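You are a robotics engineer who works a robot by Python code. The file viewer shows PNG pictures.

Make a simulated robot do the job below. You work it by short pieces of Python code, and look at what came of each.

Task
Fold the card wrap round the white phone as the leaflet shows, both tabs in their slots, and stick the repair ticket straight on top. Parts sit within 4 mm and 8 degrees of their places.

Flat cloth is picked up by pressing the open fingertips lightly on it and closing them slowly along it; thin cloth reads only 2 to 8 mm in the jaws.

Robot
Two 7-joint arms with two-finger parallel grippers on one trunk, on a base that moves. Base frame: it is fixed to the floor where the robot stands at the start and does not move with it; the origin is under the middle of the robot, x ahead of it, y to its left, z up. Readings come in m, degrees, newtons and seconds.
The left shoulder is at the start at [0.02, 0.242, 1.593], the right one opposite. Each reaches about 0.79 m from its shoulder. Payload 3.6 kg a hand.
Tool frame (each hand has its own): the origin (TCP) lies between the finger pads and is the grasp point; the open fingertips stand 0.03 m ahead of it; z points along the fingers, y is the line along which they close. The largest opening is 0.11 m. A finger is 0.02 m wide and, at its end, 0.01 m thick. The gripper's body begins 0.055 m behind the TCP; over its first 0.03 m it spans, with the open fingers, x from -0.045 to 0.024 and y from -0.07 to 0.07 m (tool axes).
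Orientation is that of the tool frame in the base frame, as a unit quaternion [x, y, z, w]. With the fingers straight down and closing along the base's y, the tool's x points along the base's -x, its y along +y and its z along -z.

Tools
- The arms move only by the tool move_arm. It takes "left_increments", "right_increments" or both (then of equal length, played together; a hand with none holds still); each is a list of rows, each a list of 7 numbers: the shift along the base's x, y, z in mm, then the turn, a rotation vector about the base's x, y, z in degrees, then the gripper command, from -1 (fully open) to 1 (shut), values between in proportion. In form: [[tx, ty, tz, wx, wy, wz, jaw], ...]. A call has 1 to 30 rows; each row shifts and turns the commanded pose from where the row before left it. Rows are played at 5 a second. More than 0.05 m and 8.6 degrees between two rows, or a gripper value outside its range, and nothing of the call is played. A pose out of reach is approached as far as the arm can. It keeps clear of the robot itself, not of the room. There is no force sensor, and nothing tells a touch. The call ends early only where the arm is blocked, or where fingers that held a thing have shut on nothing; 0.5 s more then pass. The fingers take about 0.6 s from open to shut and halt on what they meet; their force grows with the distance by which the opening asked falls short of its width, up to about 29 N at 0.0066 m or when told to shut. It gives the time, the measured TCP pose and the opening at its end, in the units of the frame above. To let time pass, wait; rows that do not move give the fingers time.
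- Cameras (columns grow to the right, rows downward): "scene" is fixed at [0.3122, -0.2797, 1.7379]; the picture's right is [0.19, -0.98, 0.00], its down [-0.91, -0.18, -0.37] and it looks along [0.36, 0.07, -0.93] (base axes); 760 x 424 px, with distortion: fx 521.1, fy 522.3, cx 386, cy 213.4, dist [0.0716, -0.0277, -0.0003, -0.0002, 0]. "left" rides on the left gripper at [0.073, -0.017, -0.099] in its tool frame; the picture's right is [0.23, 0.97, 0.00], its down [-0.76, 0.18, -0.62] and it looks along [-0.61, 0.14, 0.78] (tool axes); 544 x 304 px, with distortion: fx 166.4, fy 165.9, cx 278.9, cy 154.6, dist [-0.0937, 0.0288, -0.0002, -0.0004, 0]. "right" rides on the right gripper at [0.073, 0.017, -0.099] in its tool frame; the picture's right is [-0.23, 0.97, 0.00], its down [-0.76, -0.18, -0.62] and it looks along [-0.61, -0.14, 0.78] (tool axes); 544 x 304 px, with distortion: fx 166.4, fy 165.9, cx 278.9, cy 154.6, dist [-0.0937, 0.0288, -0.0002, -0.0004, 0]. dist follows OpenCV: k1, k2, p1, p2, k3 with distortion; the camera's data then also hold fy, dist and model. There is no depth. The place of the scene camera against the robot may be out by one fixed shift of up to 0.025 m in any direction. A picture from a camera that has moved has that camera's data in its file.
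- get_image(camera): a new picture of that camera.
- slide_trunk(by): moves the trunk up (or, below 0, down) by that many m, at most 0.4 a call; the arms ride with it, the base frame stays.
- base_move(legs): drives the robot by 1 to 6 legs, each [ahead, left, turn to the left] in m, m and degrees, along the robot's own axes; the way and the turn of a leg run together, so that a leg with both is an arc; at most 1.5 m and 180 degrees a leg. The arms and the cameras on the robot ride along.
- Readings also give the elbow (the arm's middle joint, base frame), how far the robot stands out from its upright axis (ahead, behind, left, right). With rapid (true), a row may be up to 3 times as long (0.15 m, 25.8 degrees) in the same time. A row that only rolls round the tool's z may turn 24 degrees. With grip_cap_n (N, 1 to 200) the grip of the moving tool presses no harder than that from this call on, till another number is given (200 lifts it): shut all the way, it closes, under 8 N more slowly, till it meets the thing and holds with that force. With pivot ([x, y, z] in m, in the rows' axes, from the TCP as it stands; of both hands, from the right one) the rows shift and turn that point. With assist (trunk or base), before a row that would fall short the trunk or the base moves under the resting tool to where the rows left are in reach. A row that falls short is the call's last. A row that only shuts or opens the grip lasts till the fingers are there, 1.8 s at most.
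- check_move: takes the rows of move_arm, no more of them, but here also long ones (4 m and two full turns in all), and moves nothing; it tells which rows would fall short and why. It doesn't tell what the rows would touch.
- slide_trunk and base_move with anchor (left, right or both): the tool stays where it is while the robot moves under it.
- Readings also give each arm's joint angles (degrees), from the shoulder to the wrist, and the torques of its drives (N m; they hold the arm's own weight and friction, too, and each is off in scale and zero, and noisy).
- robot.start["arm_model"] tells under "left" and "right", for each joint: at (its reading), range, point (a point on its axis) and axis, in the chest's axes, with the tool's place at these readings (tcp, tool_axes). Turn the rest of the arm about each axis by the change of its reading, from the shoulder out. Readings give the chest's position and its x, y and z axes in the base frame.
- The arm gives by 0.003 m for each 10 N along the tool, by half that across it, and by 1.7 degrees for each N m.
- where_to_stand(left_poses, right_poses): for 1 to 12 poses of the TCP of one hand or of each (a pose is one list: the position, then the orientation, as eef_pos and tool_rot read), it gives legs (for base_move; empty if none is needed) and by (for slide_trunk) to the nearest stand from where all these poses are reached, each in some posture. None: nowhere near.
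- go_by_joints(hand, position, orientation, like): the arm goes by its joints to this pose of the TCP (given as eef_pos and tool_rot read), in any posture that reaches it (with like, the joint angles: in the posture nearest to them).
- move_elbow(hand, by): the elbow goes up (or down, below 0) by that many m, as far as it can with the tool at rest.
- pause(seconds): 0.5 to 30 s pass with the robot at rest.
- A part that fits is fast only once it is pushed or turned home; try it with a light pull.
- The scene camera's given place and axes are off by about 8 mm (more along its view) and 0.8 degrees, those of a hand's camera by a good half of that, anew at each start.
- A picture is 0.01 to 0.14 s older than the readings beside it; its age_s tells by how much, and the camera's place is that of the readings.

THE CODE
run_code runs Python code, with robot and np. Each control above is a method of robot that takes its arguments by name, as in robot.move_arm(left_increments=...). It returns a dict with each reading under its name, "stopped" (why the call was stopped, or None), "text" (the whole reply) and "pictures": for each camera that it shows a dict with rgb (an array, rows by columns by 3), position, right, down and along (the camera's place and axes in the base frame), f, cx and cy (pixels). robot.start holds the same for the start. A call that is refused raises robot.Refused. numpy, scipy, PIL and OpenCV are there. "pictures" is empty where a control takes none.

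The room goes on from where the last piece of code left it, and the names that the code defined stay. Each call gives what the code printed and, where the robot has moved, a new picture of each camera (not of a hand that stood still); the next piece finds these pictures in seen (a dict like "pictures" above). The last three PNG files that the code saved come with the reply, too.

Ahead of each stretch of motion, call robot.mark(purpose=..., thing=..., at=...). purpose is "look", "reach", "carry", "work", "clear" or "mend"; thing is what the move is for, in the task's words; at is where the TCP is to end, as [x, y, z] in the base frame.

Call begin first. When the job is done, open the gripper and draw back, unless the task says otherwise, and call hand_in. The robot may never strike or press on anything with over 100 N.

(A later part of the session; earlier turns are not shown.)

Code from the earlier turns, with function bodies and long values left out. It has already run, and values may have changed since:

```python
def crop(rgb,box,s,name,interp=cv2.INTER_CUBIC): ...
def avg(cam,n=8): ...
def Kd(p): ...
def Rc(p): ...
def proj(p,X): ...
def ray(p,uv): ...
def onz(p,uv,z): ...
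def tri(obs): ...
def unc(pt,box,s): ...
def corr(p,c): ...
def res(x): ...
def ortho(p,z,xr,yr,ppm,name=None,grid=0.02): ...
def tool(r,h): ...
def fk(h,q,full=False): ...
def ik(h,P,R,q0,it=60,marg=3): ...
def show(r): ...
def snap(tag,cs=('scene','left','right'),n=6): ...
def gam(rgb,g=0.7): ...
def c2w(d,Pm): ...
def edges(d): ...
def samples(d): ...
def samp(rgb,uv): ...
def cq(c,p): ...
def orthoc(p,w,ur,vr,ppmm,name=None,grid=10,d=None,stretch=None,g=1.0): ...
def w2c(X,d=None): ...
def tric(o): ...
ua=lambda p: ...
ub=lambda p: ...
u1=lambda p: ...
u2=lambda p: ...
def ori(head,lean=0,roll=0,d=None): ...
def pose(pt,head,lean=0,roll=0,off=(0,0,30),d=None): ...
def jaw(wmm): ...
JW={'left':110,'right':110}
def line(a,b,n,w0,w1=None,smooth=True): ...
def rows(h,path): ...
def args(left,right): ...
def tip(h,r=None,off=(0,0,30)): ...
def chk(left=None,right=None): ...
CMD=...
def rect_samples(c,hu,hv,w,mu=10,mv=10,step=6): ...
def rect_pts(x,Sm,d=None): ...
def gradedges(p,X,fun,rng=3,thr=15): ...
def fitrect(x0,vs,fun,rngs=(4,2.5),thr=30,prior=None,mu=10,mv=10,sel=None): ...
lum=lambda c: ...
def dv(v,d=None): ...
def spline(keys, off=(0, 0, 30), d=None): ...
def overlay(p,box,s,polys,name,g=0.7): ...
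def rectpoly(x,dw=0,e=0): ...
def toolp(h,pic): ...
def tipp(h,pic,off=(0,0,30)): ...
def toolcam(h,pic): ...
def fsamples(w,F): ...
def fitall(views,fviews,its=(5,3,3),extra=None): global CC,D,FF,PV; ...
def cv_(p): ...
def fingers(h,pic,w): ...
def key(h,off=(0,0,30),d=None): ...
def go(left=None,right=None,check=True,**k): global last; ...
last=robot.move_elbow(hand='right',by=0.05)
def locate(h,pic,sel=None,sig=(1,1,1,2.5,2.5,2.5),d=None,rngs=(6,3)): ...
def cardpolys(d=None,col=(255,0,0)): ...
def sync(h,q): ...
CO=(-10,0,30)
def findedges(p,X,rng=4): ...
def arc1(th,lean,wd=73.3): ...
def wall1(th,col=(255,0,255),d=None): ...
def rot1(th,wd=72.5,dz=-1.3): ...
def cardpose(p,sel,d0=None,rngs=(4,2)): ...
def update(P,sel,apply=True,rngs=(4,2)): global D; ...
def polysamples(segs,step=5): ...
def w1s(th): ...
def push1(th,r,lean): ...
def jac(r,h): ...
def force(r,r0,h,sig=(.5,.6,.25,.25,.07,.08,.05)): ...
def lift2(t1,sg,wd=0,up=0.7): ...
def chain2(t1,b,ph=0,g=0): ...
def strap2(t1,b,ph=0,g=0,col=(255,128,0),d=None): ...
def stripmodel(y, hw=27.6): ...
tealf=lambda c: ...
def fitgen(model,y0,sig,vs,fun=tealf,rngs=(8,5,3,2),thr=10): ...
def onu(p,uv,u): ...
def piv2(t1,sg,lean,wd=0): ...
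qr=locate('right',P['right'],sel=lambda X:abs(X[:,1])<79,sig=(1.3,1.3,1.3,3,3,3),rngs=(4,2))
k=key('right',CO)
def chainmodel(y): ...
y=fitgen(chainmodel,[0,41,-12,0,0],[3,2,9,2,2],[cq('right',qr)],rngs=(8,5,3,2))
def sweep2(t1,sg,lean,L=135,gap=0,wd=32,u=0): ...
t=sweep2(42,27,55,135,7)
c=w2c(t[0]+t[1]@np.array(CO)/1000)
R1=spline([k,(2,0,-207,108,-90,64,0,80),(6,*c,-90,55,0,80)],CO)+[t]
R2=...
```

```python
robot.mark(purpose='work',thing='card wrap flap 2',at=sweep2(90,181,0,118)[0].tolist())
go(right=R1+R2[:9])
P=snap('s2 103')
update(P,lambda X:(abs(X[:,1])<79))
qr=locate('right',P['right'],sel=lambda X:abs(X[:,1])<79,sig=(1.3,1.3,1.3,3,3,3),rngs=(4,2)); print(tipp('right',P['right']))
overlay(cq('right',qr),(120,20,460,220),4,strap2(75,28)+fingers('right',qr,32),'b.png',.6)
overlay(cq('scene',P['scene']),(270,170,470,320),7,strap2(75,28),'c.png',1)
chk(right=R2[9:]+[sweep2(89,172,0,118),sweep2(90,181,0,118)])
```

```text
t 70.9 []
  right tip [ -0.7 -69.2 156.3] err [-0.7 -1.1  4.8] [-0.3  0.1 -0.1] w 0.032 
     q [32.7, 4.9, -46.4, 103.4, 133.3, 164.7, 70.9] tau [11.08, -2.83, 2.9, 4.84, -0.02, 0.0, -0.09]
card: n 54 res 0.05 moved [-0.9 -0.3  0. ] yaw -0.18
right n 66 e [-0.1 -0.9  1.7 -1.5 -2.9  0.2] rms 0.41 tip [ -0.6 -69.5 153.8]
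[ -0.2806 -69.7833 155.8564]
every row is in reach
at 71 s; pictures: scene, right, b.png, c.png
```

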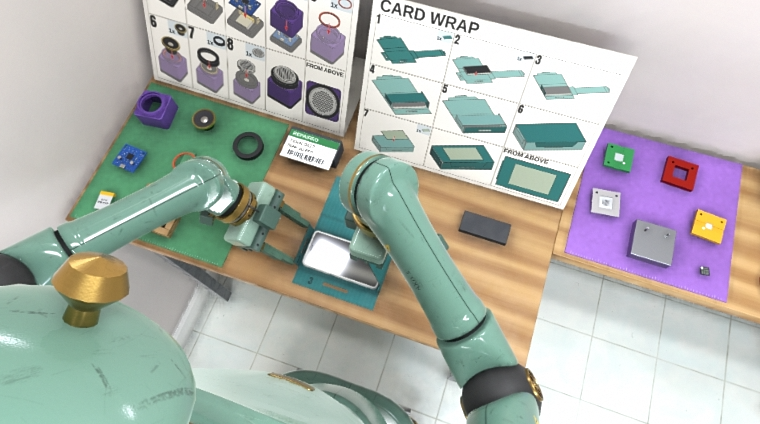

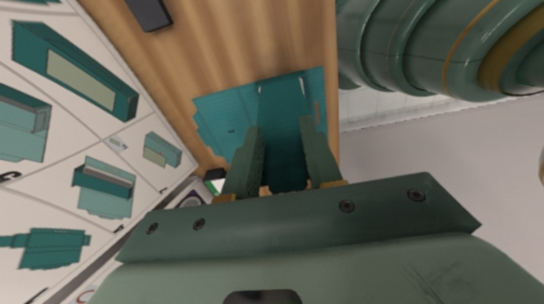

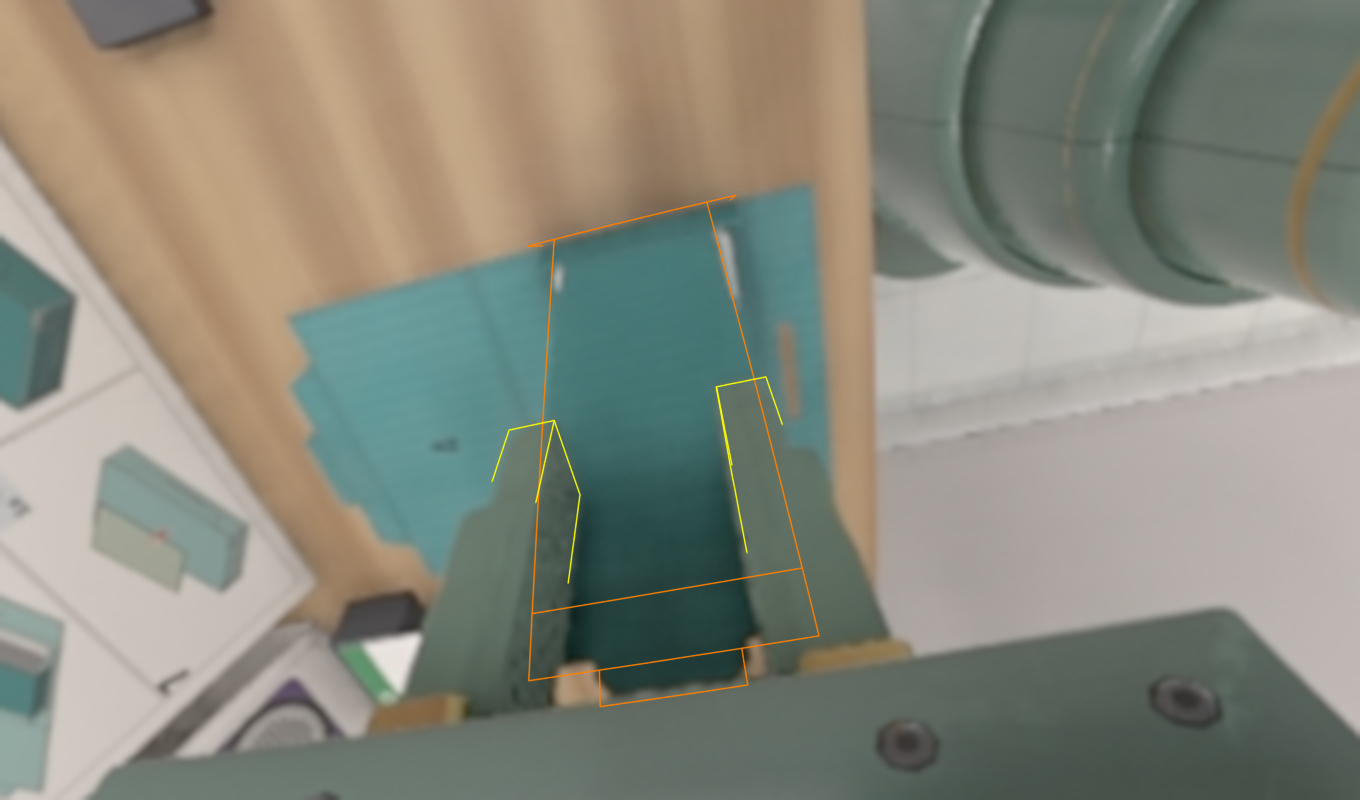

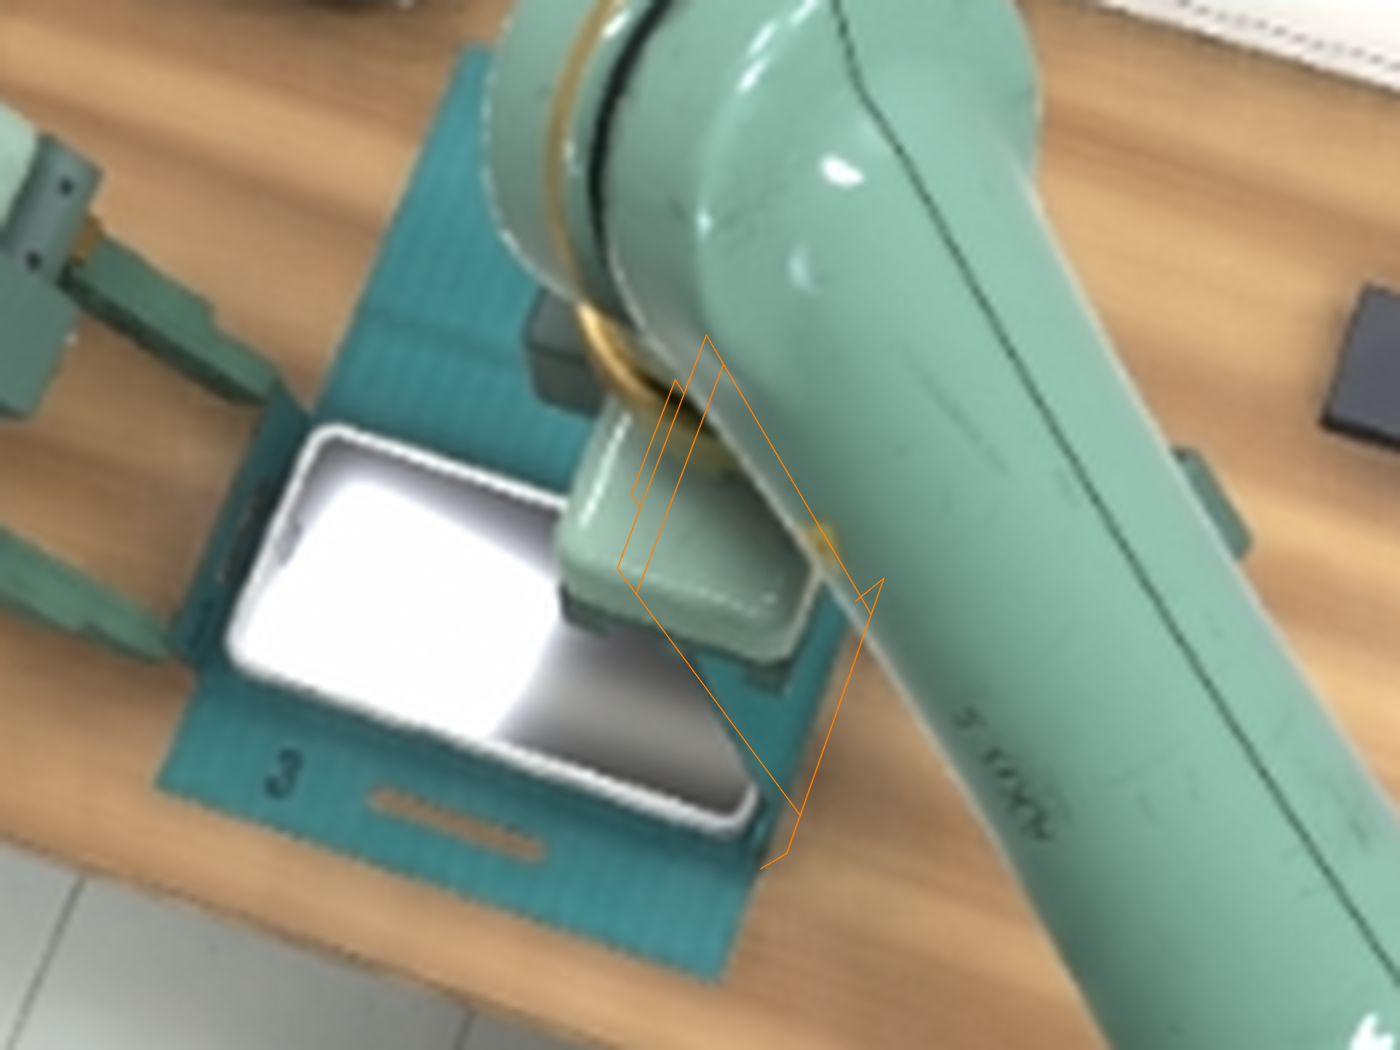

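```python
go(right=R2[9:]+[sweep2(88,168,0,118)])
P=snap('s2 168')
update(P,lambda X:(abs(X[:,1])<79),apply=False)
qr=locate('right',P['right'],sel=lambda X:abs(X[:,1])<79,sig=(2,2,2,4,4,4),rngs=(4,2)); print(tipp('right',P['right']))
ql=locate('left',P['left'],sel=lambda X:abs(X[:,1])<79,sig=(1.3,1.3,1.3,3,3,3),rngs=(4,2)); print(tipp('left',ql,CO),tipp('left',P['left'],CO))
overlay(cq('left',ql),(190,90,380,210),8,wall1(78)+strap2(88,80)+fingers('left',ql,63.5),'a.png',0.55)
overlay(cq('right',qr),(120,0,460,220),4,strap2(88,80)+fingers('right',qr,32),'b.png',.6)
overlay(cq('scene',P['scene']),(270,170,470,320),7,strap2(88,80),'c.png',1)
```

```text
t 74.0 []
  right tip [-2.2 23.9 55.9] err [-2.1 -2.   1.9] [-0.1  0.2 -0.1] w 0.032 
     q [29.8, -10.0, -51.2, 74.4, 152.4, 122.9, 100.3] tau [10.56, -7.4, 1.9, 5.28, -0.14, 0.0, -0.02]
card: n 62 res 0.11 moved [-0.6 -0.4  0. ] yaw -0.13
right n 79 e [ -3.6  -0.8   0.7  -0.  -11.8  -2. ] rms 0.66 tip [-0.9 23.3 54.2]
[-2.7026 23.9843 55.2463]
left n 48 e [ 1.2 -0.6  2.1  1.3  1.4  3. ] rms 0.57 tip [-0.1 87.7 10.4]
[-0.0469 79.8076 16.5315] [-1.2083 81.5273 17.5764]
at 74 s; pictures: scene, right, a.png, b.png, c.png
```

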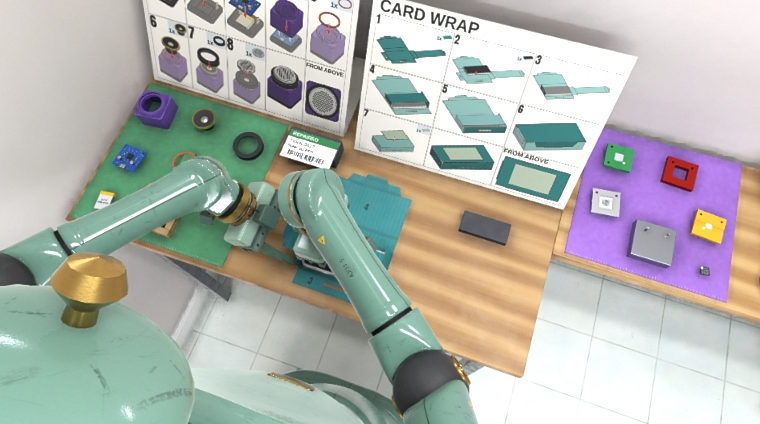

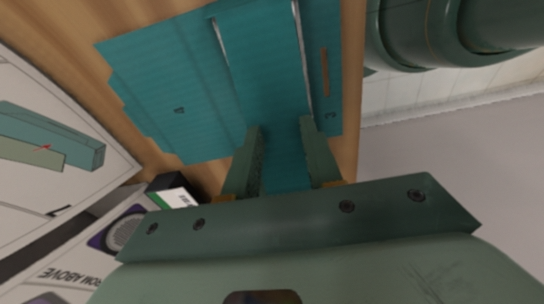

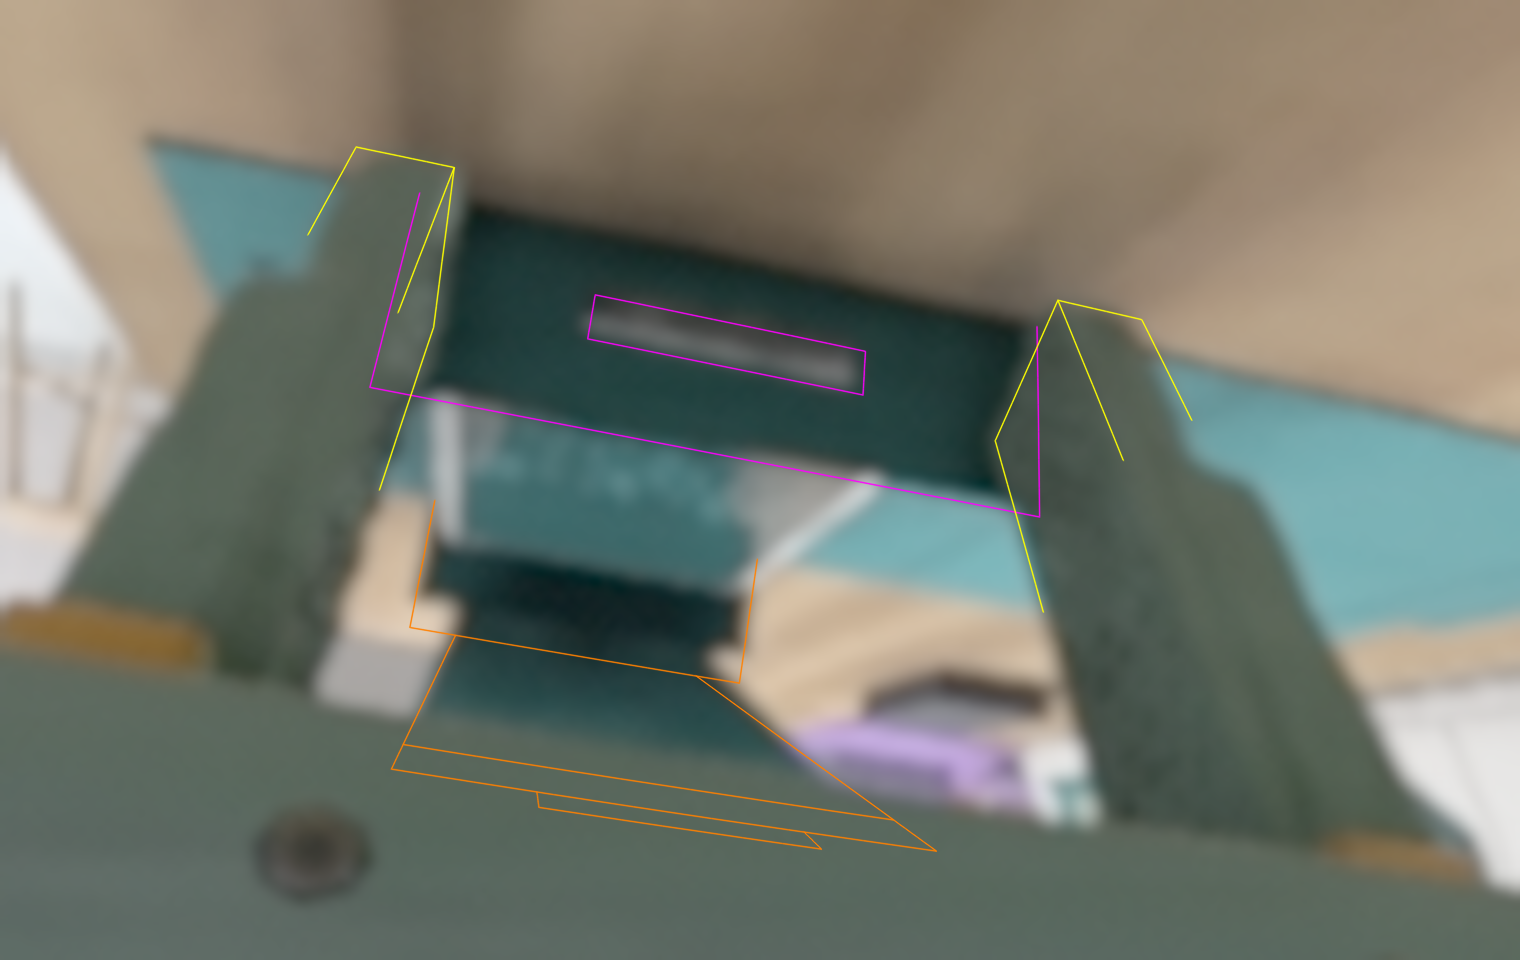

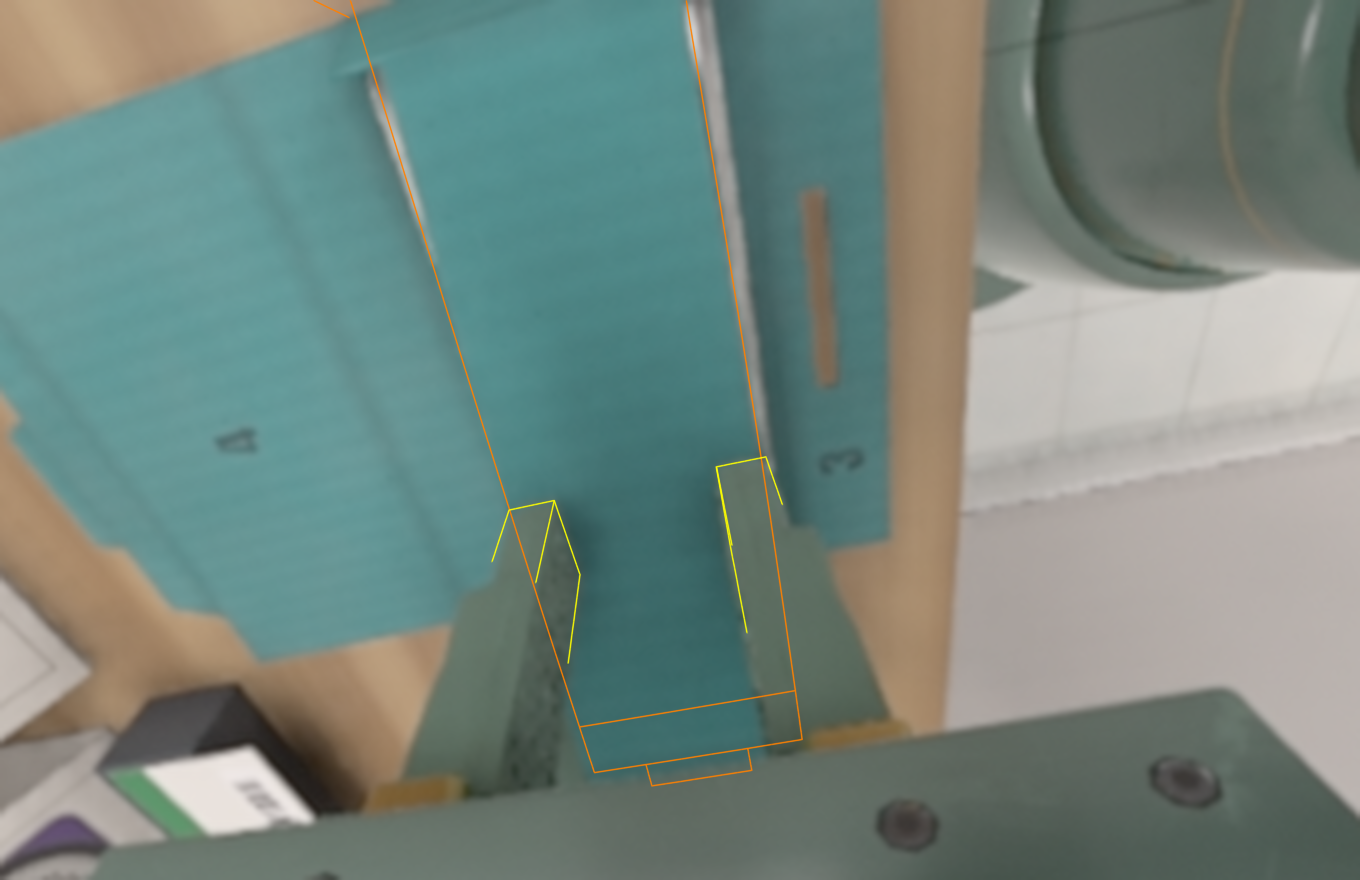

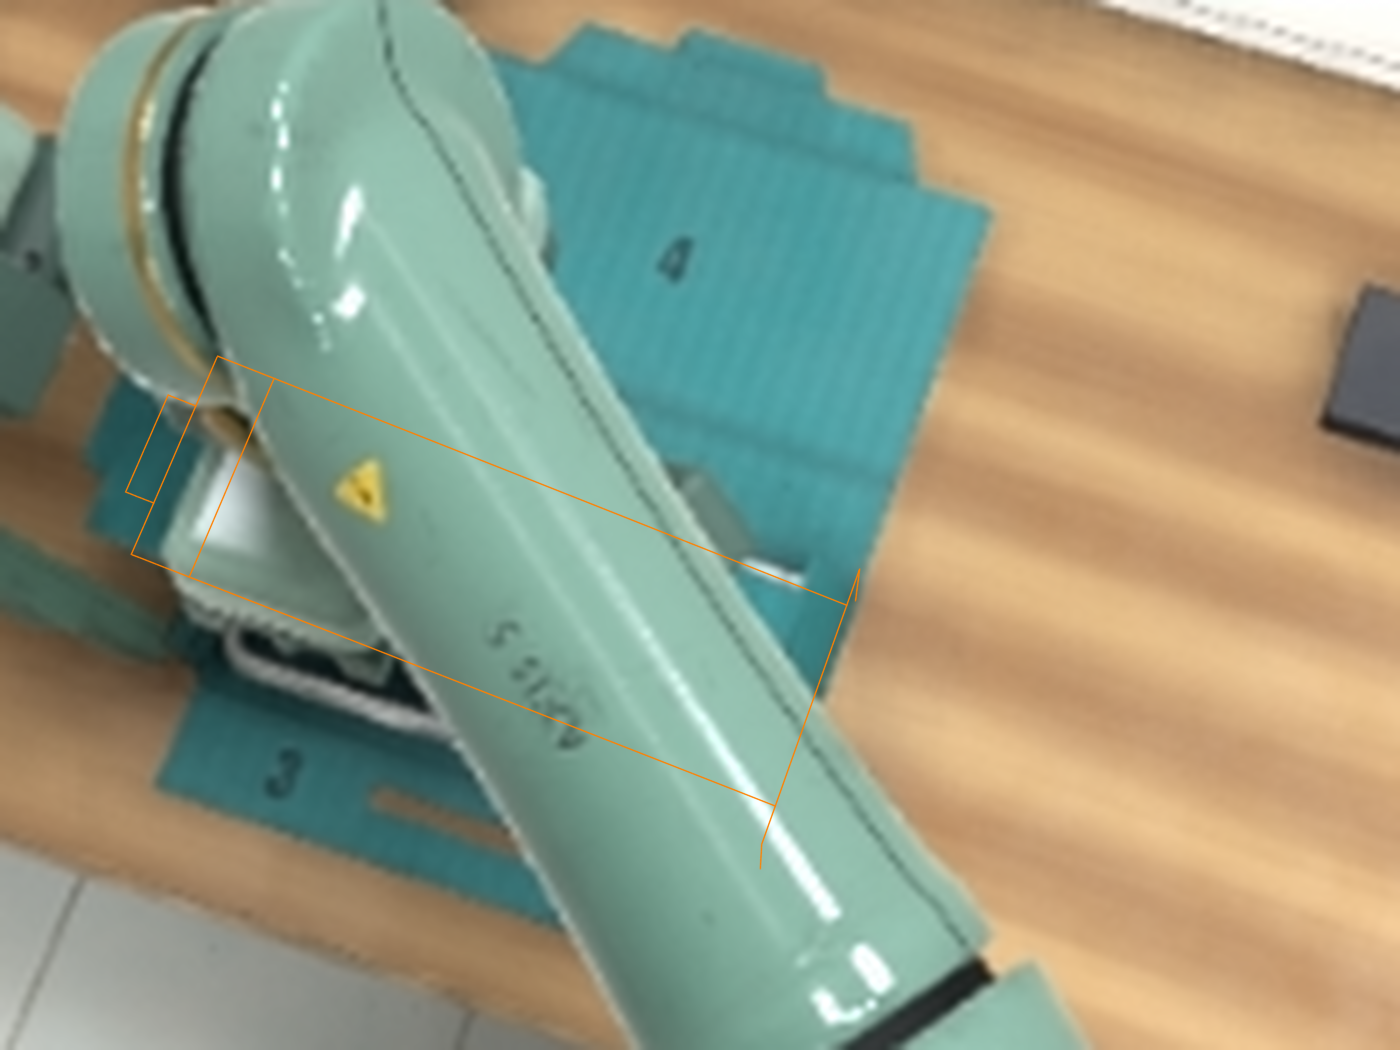

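```python
def rel(h,d,n,w=None):
    return line(CMD[h],(CMD[h][0]+dv(d),CMD[h][1]),n,JW[h] if w is None else w)
sync('right',qr); sync('left',ql)
go(rel('left',[0.3,-2.6,0.3],5),rel('right',[0.5,-6,-20],5))
def look2(tag,w1=88,st=(91,87,0,0),box=(215,95,345,195),s=11):
    global P,ql,qr
    P=snap(tag)
    qr=locate('right',P['right'],sel=lambda X:abs(X[:,1])<79,sig=(2,2,2,4,4,4),rngs=(5,3,2)); print('  read',tipp('right',P['right']).round(1))
    ql=locate('left',P['left'],sel=lambda X:abs(X[:,1])<79,sig=(1.3,1.3,1.3,3,3,3),rngs=(4,2)); print('  C',tipp('left',ql,CO).round(1),'read',tipp('left',P['left'],CO).round(1))
    update(P,lambda X:(abs(X[:,1])<79),apply=False)
    overlay(cq('left',ql),box,s,wall1(w1)+strap2(*st)+fingers('left',ql,last['left_grip_width']*1000),'a.png',0.5)
    overlay(cq('right',qr),(170,0,400,205),5,strap2(*st)+wall1(w1)[:1],'b.png',.6)
look2('s2 178')
```

```text
t 75.3 []
  left tip [-1.1 88.1 11.1] err [-1.7  3.   0.5] [ 0.1 -0.4  0.6] w 0.0633 
     q [17.6, 33.2, -41.6, 87.8, 90.6, -71.5, -49.8] tau [8.61, 3.78, 3.77, 5.65, 0.46, 0.53, 0.02]
  right tip [-0.7 16.9 36.8] err [-0.1 -0.4  2.6] [-0.1  0.2 -0.1] w 0.032 
     q [27.8, -10.1, -49.2, 72.3, 152.4, 118.5, 100.3] tau [10.24, -6.42, 1.25, 5.76, -0.13, 0.13, -0.07]
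right n 78 e [ -3.2  -1.2   0.7   0.8 -11.9  -3.8] rms 0.64 tip [ 0.2 15.8 34.7]
  read [-1.  16.6 35.9]
left n 44 e [-0.2 -0.   1.8 -3.5  0.   2.5] rms 0.97 tip [-0.3 86.  10.1]
  C [-0.2 78.1 16.2] read [-0.1 79.7 17.1]
card: n 61 res 0.1 moved [-0.7 -0.4  0. ] yaw -0.12
at 75 s; pictures: scene, right, a.png, b.png
```

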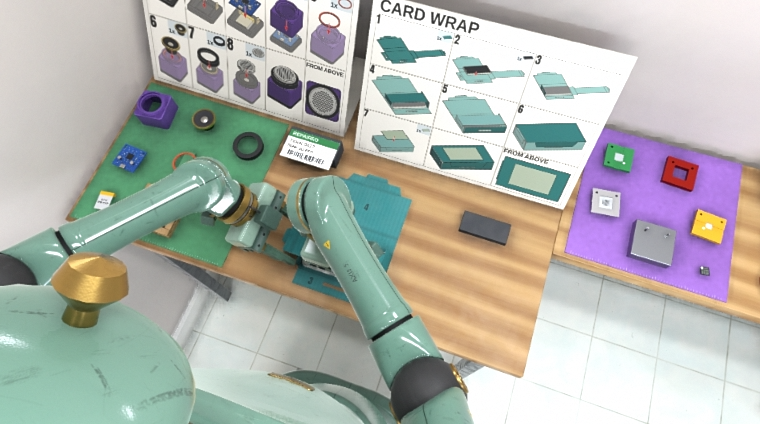

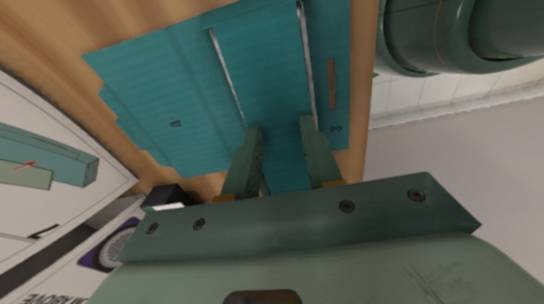

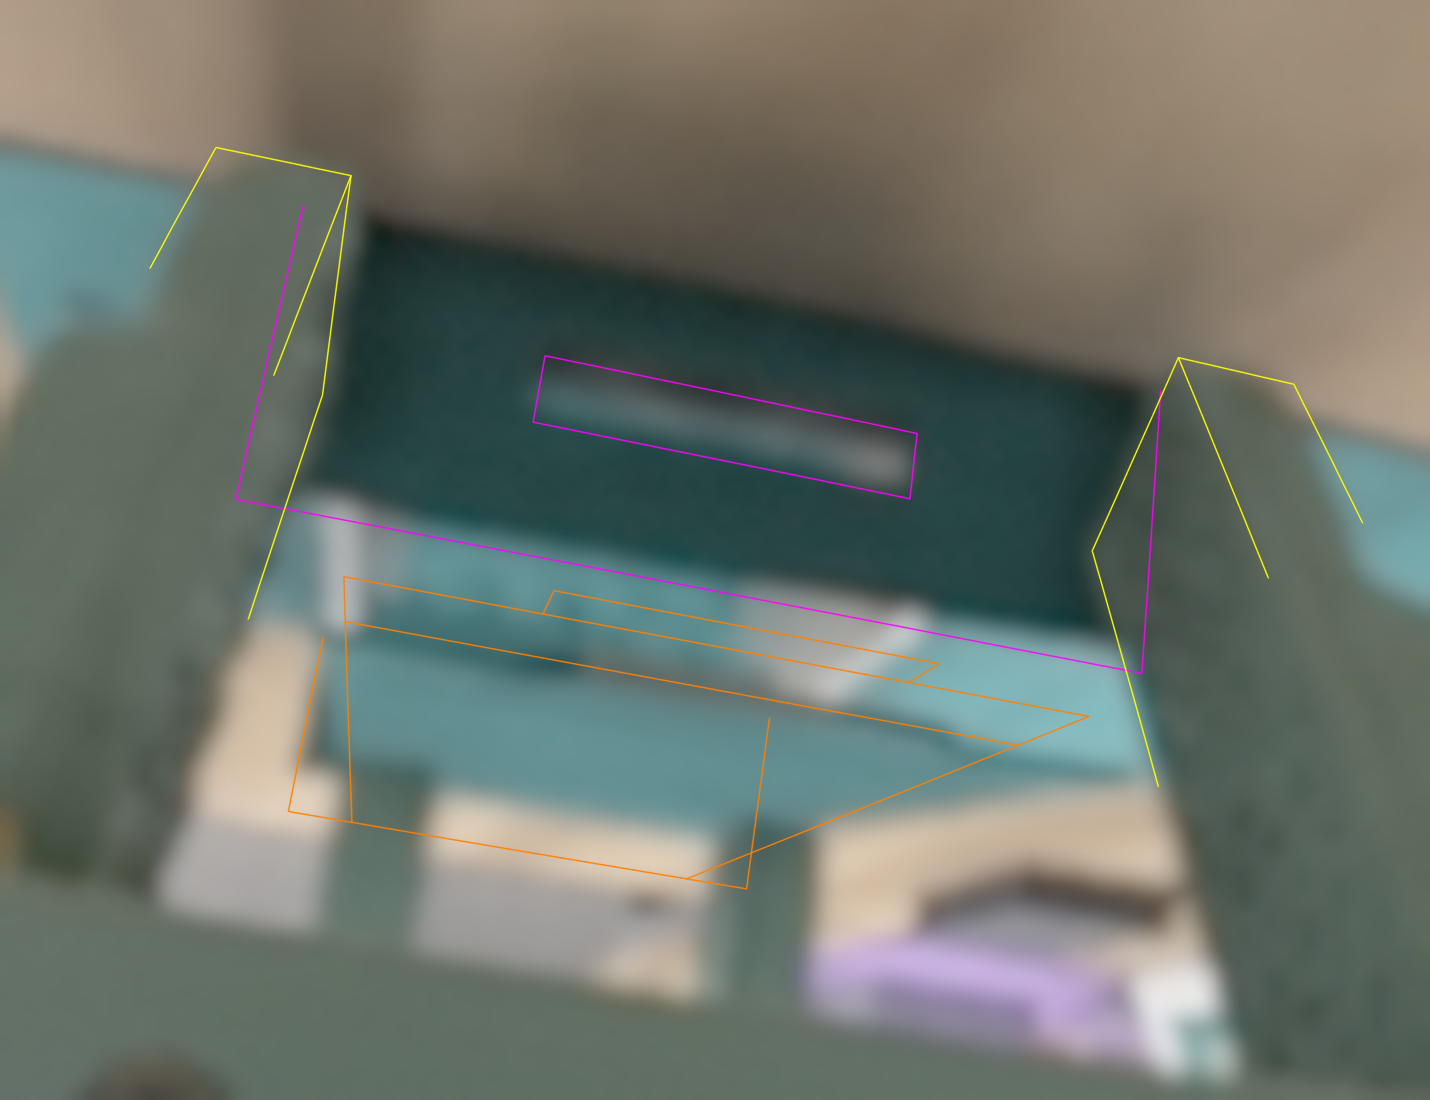

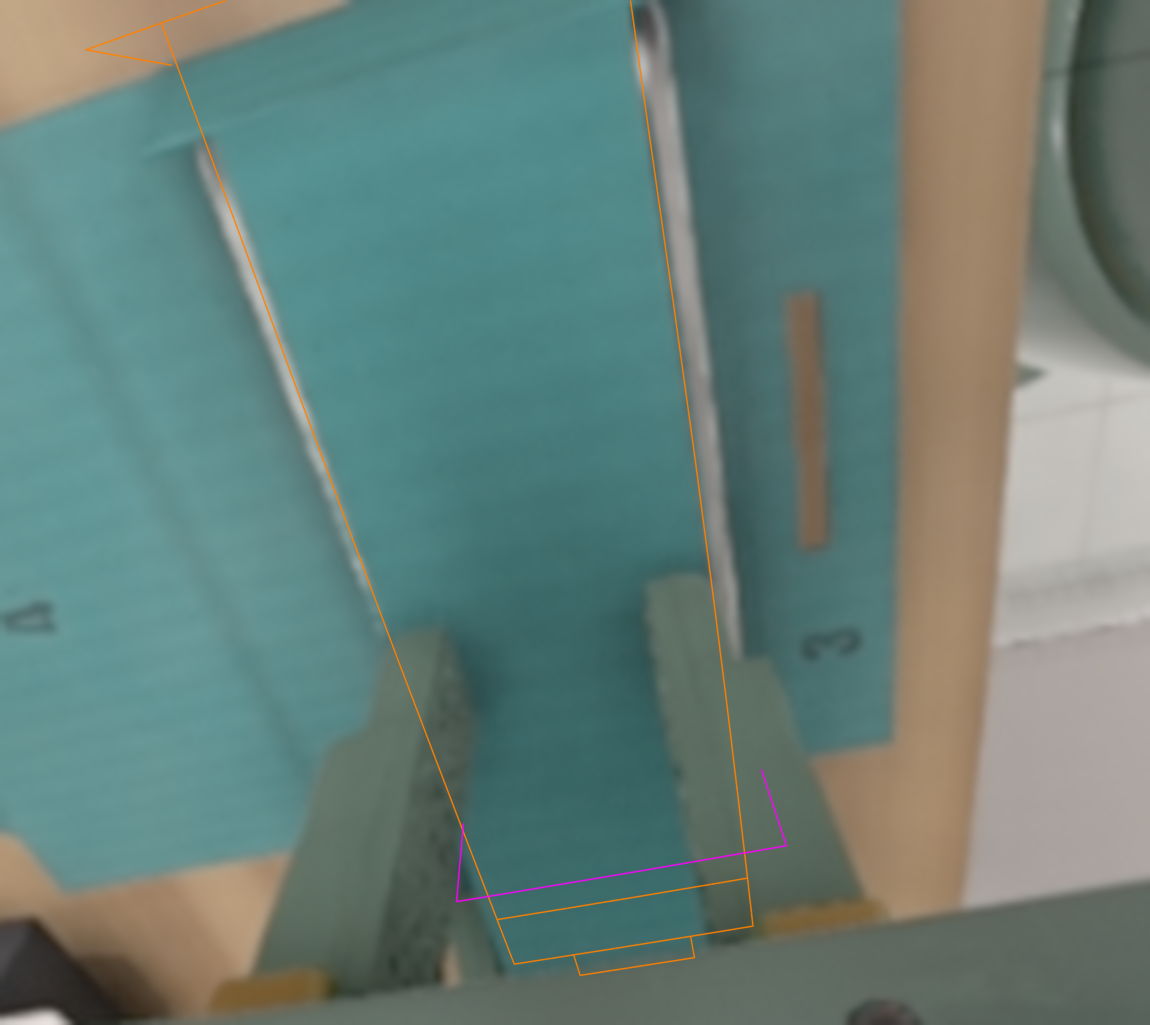

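```python
robot.mark(purpose='reach',thing='card wrap flap 2',at=pose((0,22,20),-90)[0].tolist())
sync('right',qr)
R_=rel('right',[0,5,-6.5],3)
go([CMD['left']+(63.5,)]*3+[CMD['left']+(0,)],R_)
look2('lip held',88,(118,60.5,0,0))
```

```text
t 77.2 []
  left tip [-1.2 88.1 11.2] err [-1.6  3.   0.5] [-0.1 -0.1  0.6] w 0.055 
     q [17.8, 33.2, -41.6, 87.6, 91.1, -71.7, -49.9] tau [8.78, 3.84, 3.84, 5.17, 0.38, 0.41, 0.02]
  right tip [-1.9 21.2 30. ] err [-2.   0.4  1.9] [-0.1  0.2 -0.1] w 0.032 
     q [28.8, -10.2, -50.9, 70.1, 155.2, 115.9, 103.0] tau [10.76, -7.45, 1.52, 5.45, -0.09, 0.08, -0.05]
right n 78 e [-2.7 -0.4  1.8  1.8 -8.9 -5.3] rms 0.62 tip [-0.3 20.9 28.3]
  read [-1.8 20.2 29.8]
left n 53 e [-0.5 -0.6  1.6 -1.1  2.1  1.6] rms 0.62 tip [-0.3 86.  10.1]
  C [-0.3 78.1 16.2] read [ 0.5 79.6 17.2]
card: n 62 res 0.11 moved [-0.4 -0.9  0. ] yaw 0.02
at 77 s; pictures: scene, right, left, a.png, b.png
```

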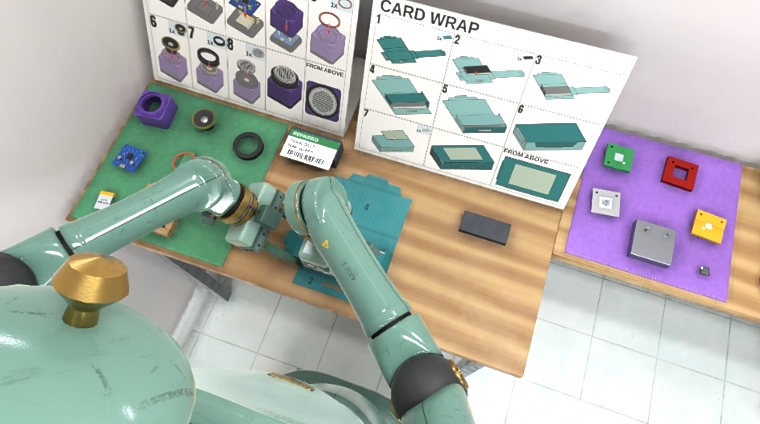

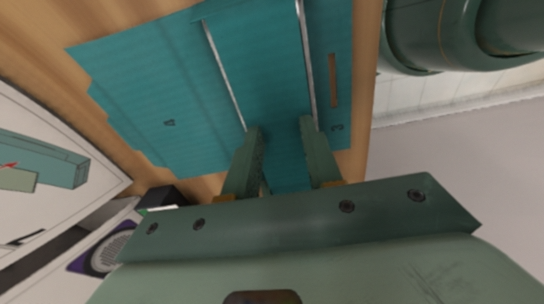

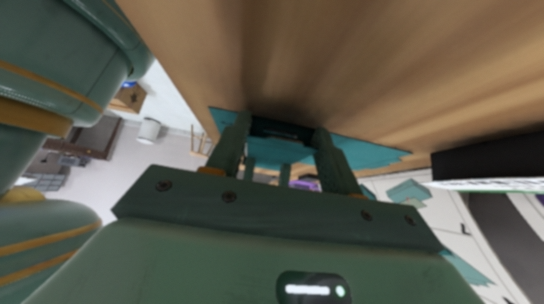

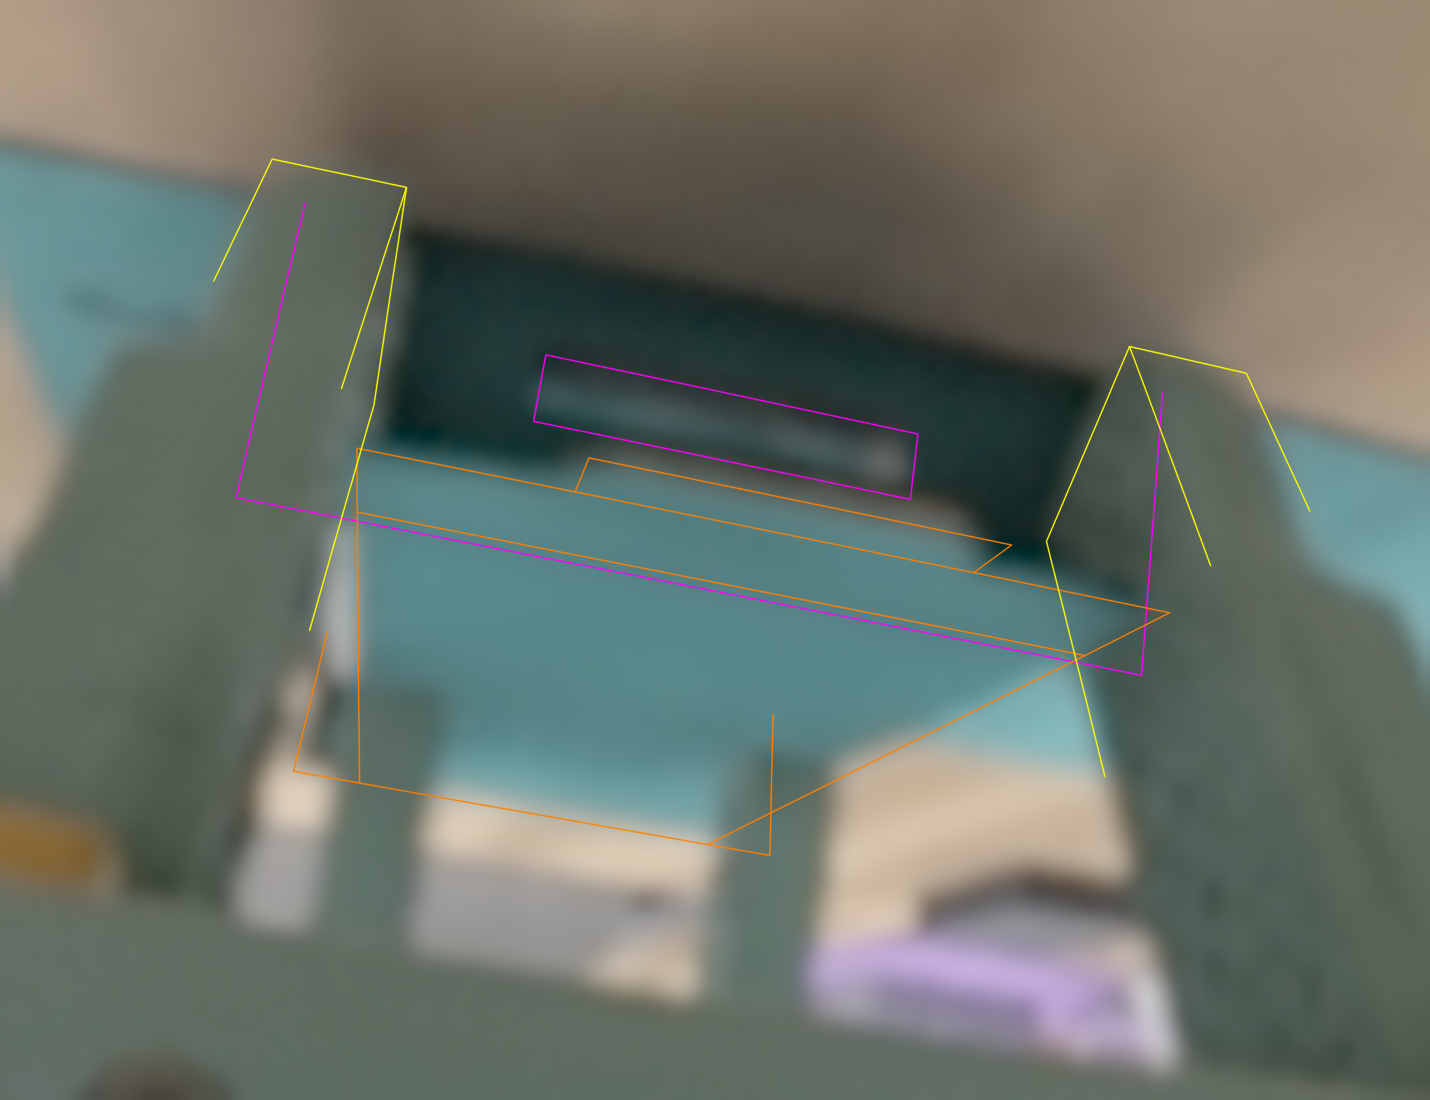

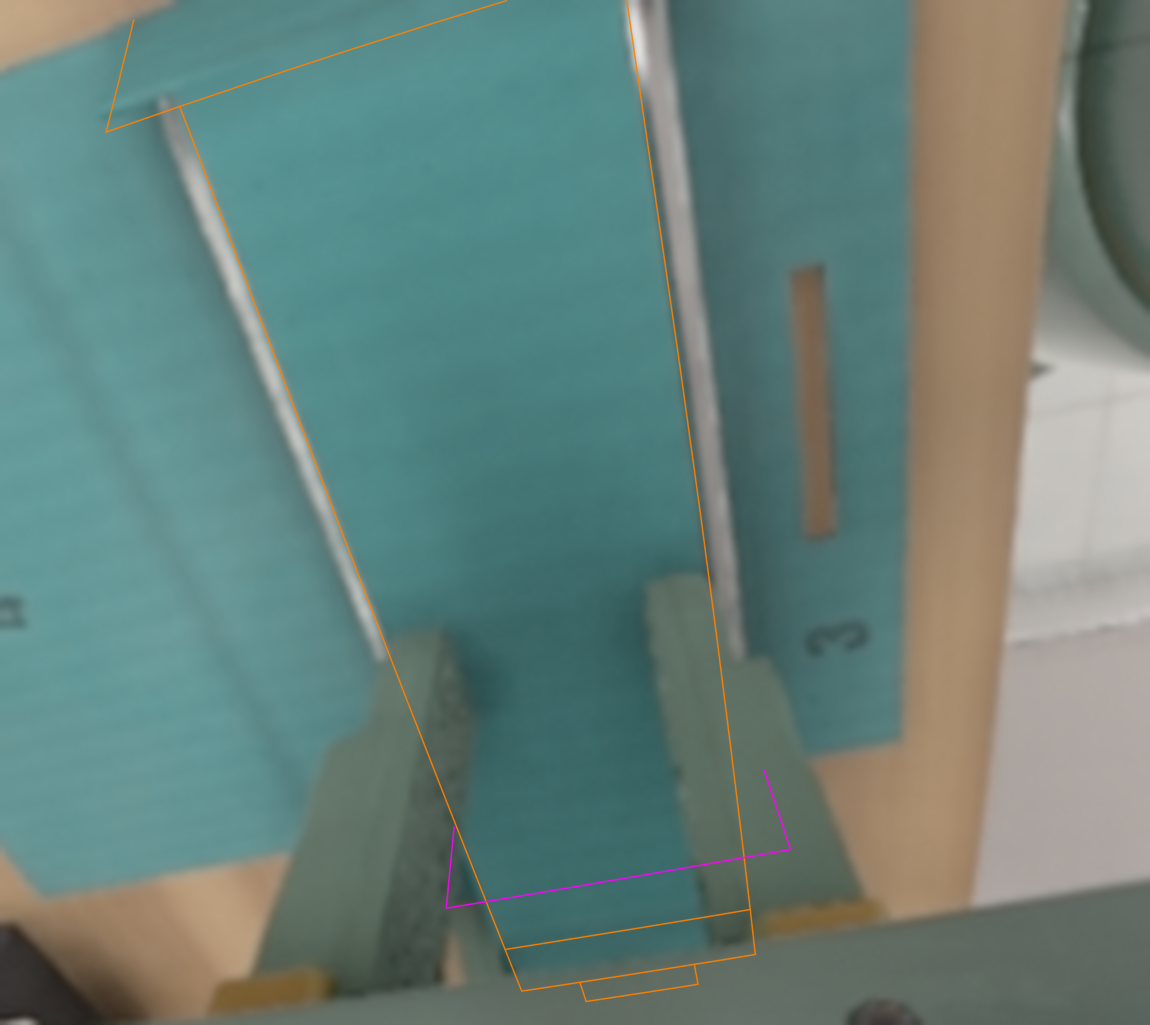

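```python
sync('right',qr)
dn=rel('right',[0.5,3,-7.5],3,68)
go(right=[CMD['right']+(68,)]+dn+[dn[-1][:2]+(0,)])
assert 0.053<last['right_grip_width']<0.057
print(last['left_grip_width'])
go(left=[CMD['left']+(63.5,)])
look2('strap pinched',85,(114,64.5,0,0))
```

```text
t 79.4 []
  right tip [-0.2 25.4 22.6] err [-0.4  1.7  1.9] [-0.2  0.1  0. ] w 0.0546 
     q [29.3, -10.8, -51.5, 67.6, 157.0, 113.1, 104.3] tau [11.97, -6.53, 1.76, 5.34, -0.46, -0.18, -0.04]
0.055
t 80.0 []
  left tip [-1.8 88.1 11.6] err [-2.   3.   0.9] [0.1 0.  0.1] w 0.063 
     q [17.9, 33.2, -41.7, 87.7, 91.2, -72.0, -49.8] tau [9.52, 3.78, 3.86, 5.08, 0.53, 0.37, -0.02]
right n 68 e [-0.7 -0.7  1.9 -0.4 -7.8 -4.4] rms 0.69 tip [-0.1 25.1 20.4]
  read [ 0.3 24.5 22.3]
left n 43 e [-0.  -1.9  1.2  0.   2.6  0.9] rms 0.5 tip [-2.  87.3 10.5]
  C [-2.  79.4 16.6] read [-1.4 80.2 18.7]
card: n 63 res 0.1 moved [ 0.7 -2.1  0. ] yaw 0.16
at 80 s; pictures: scene, right, left, a.png, b.png
```

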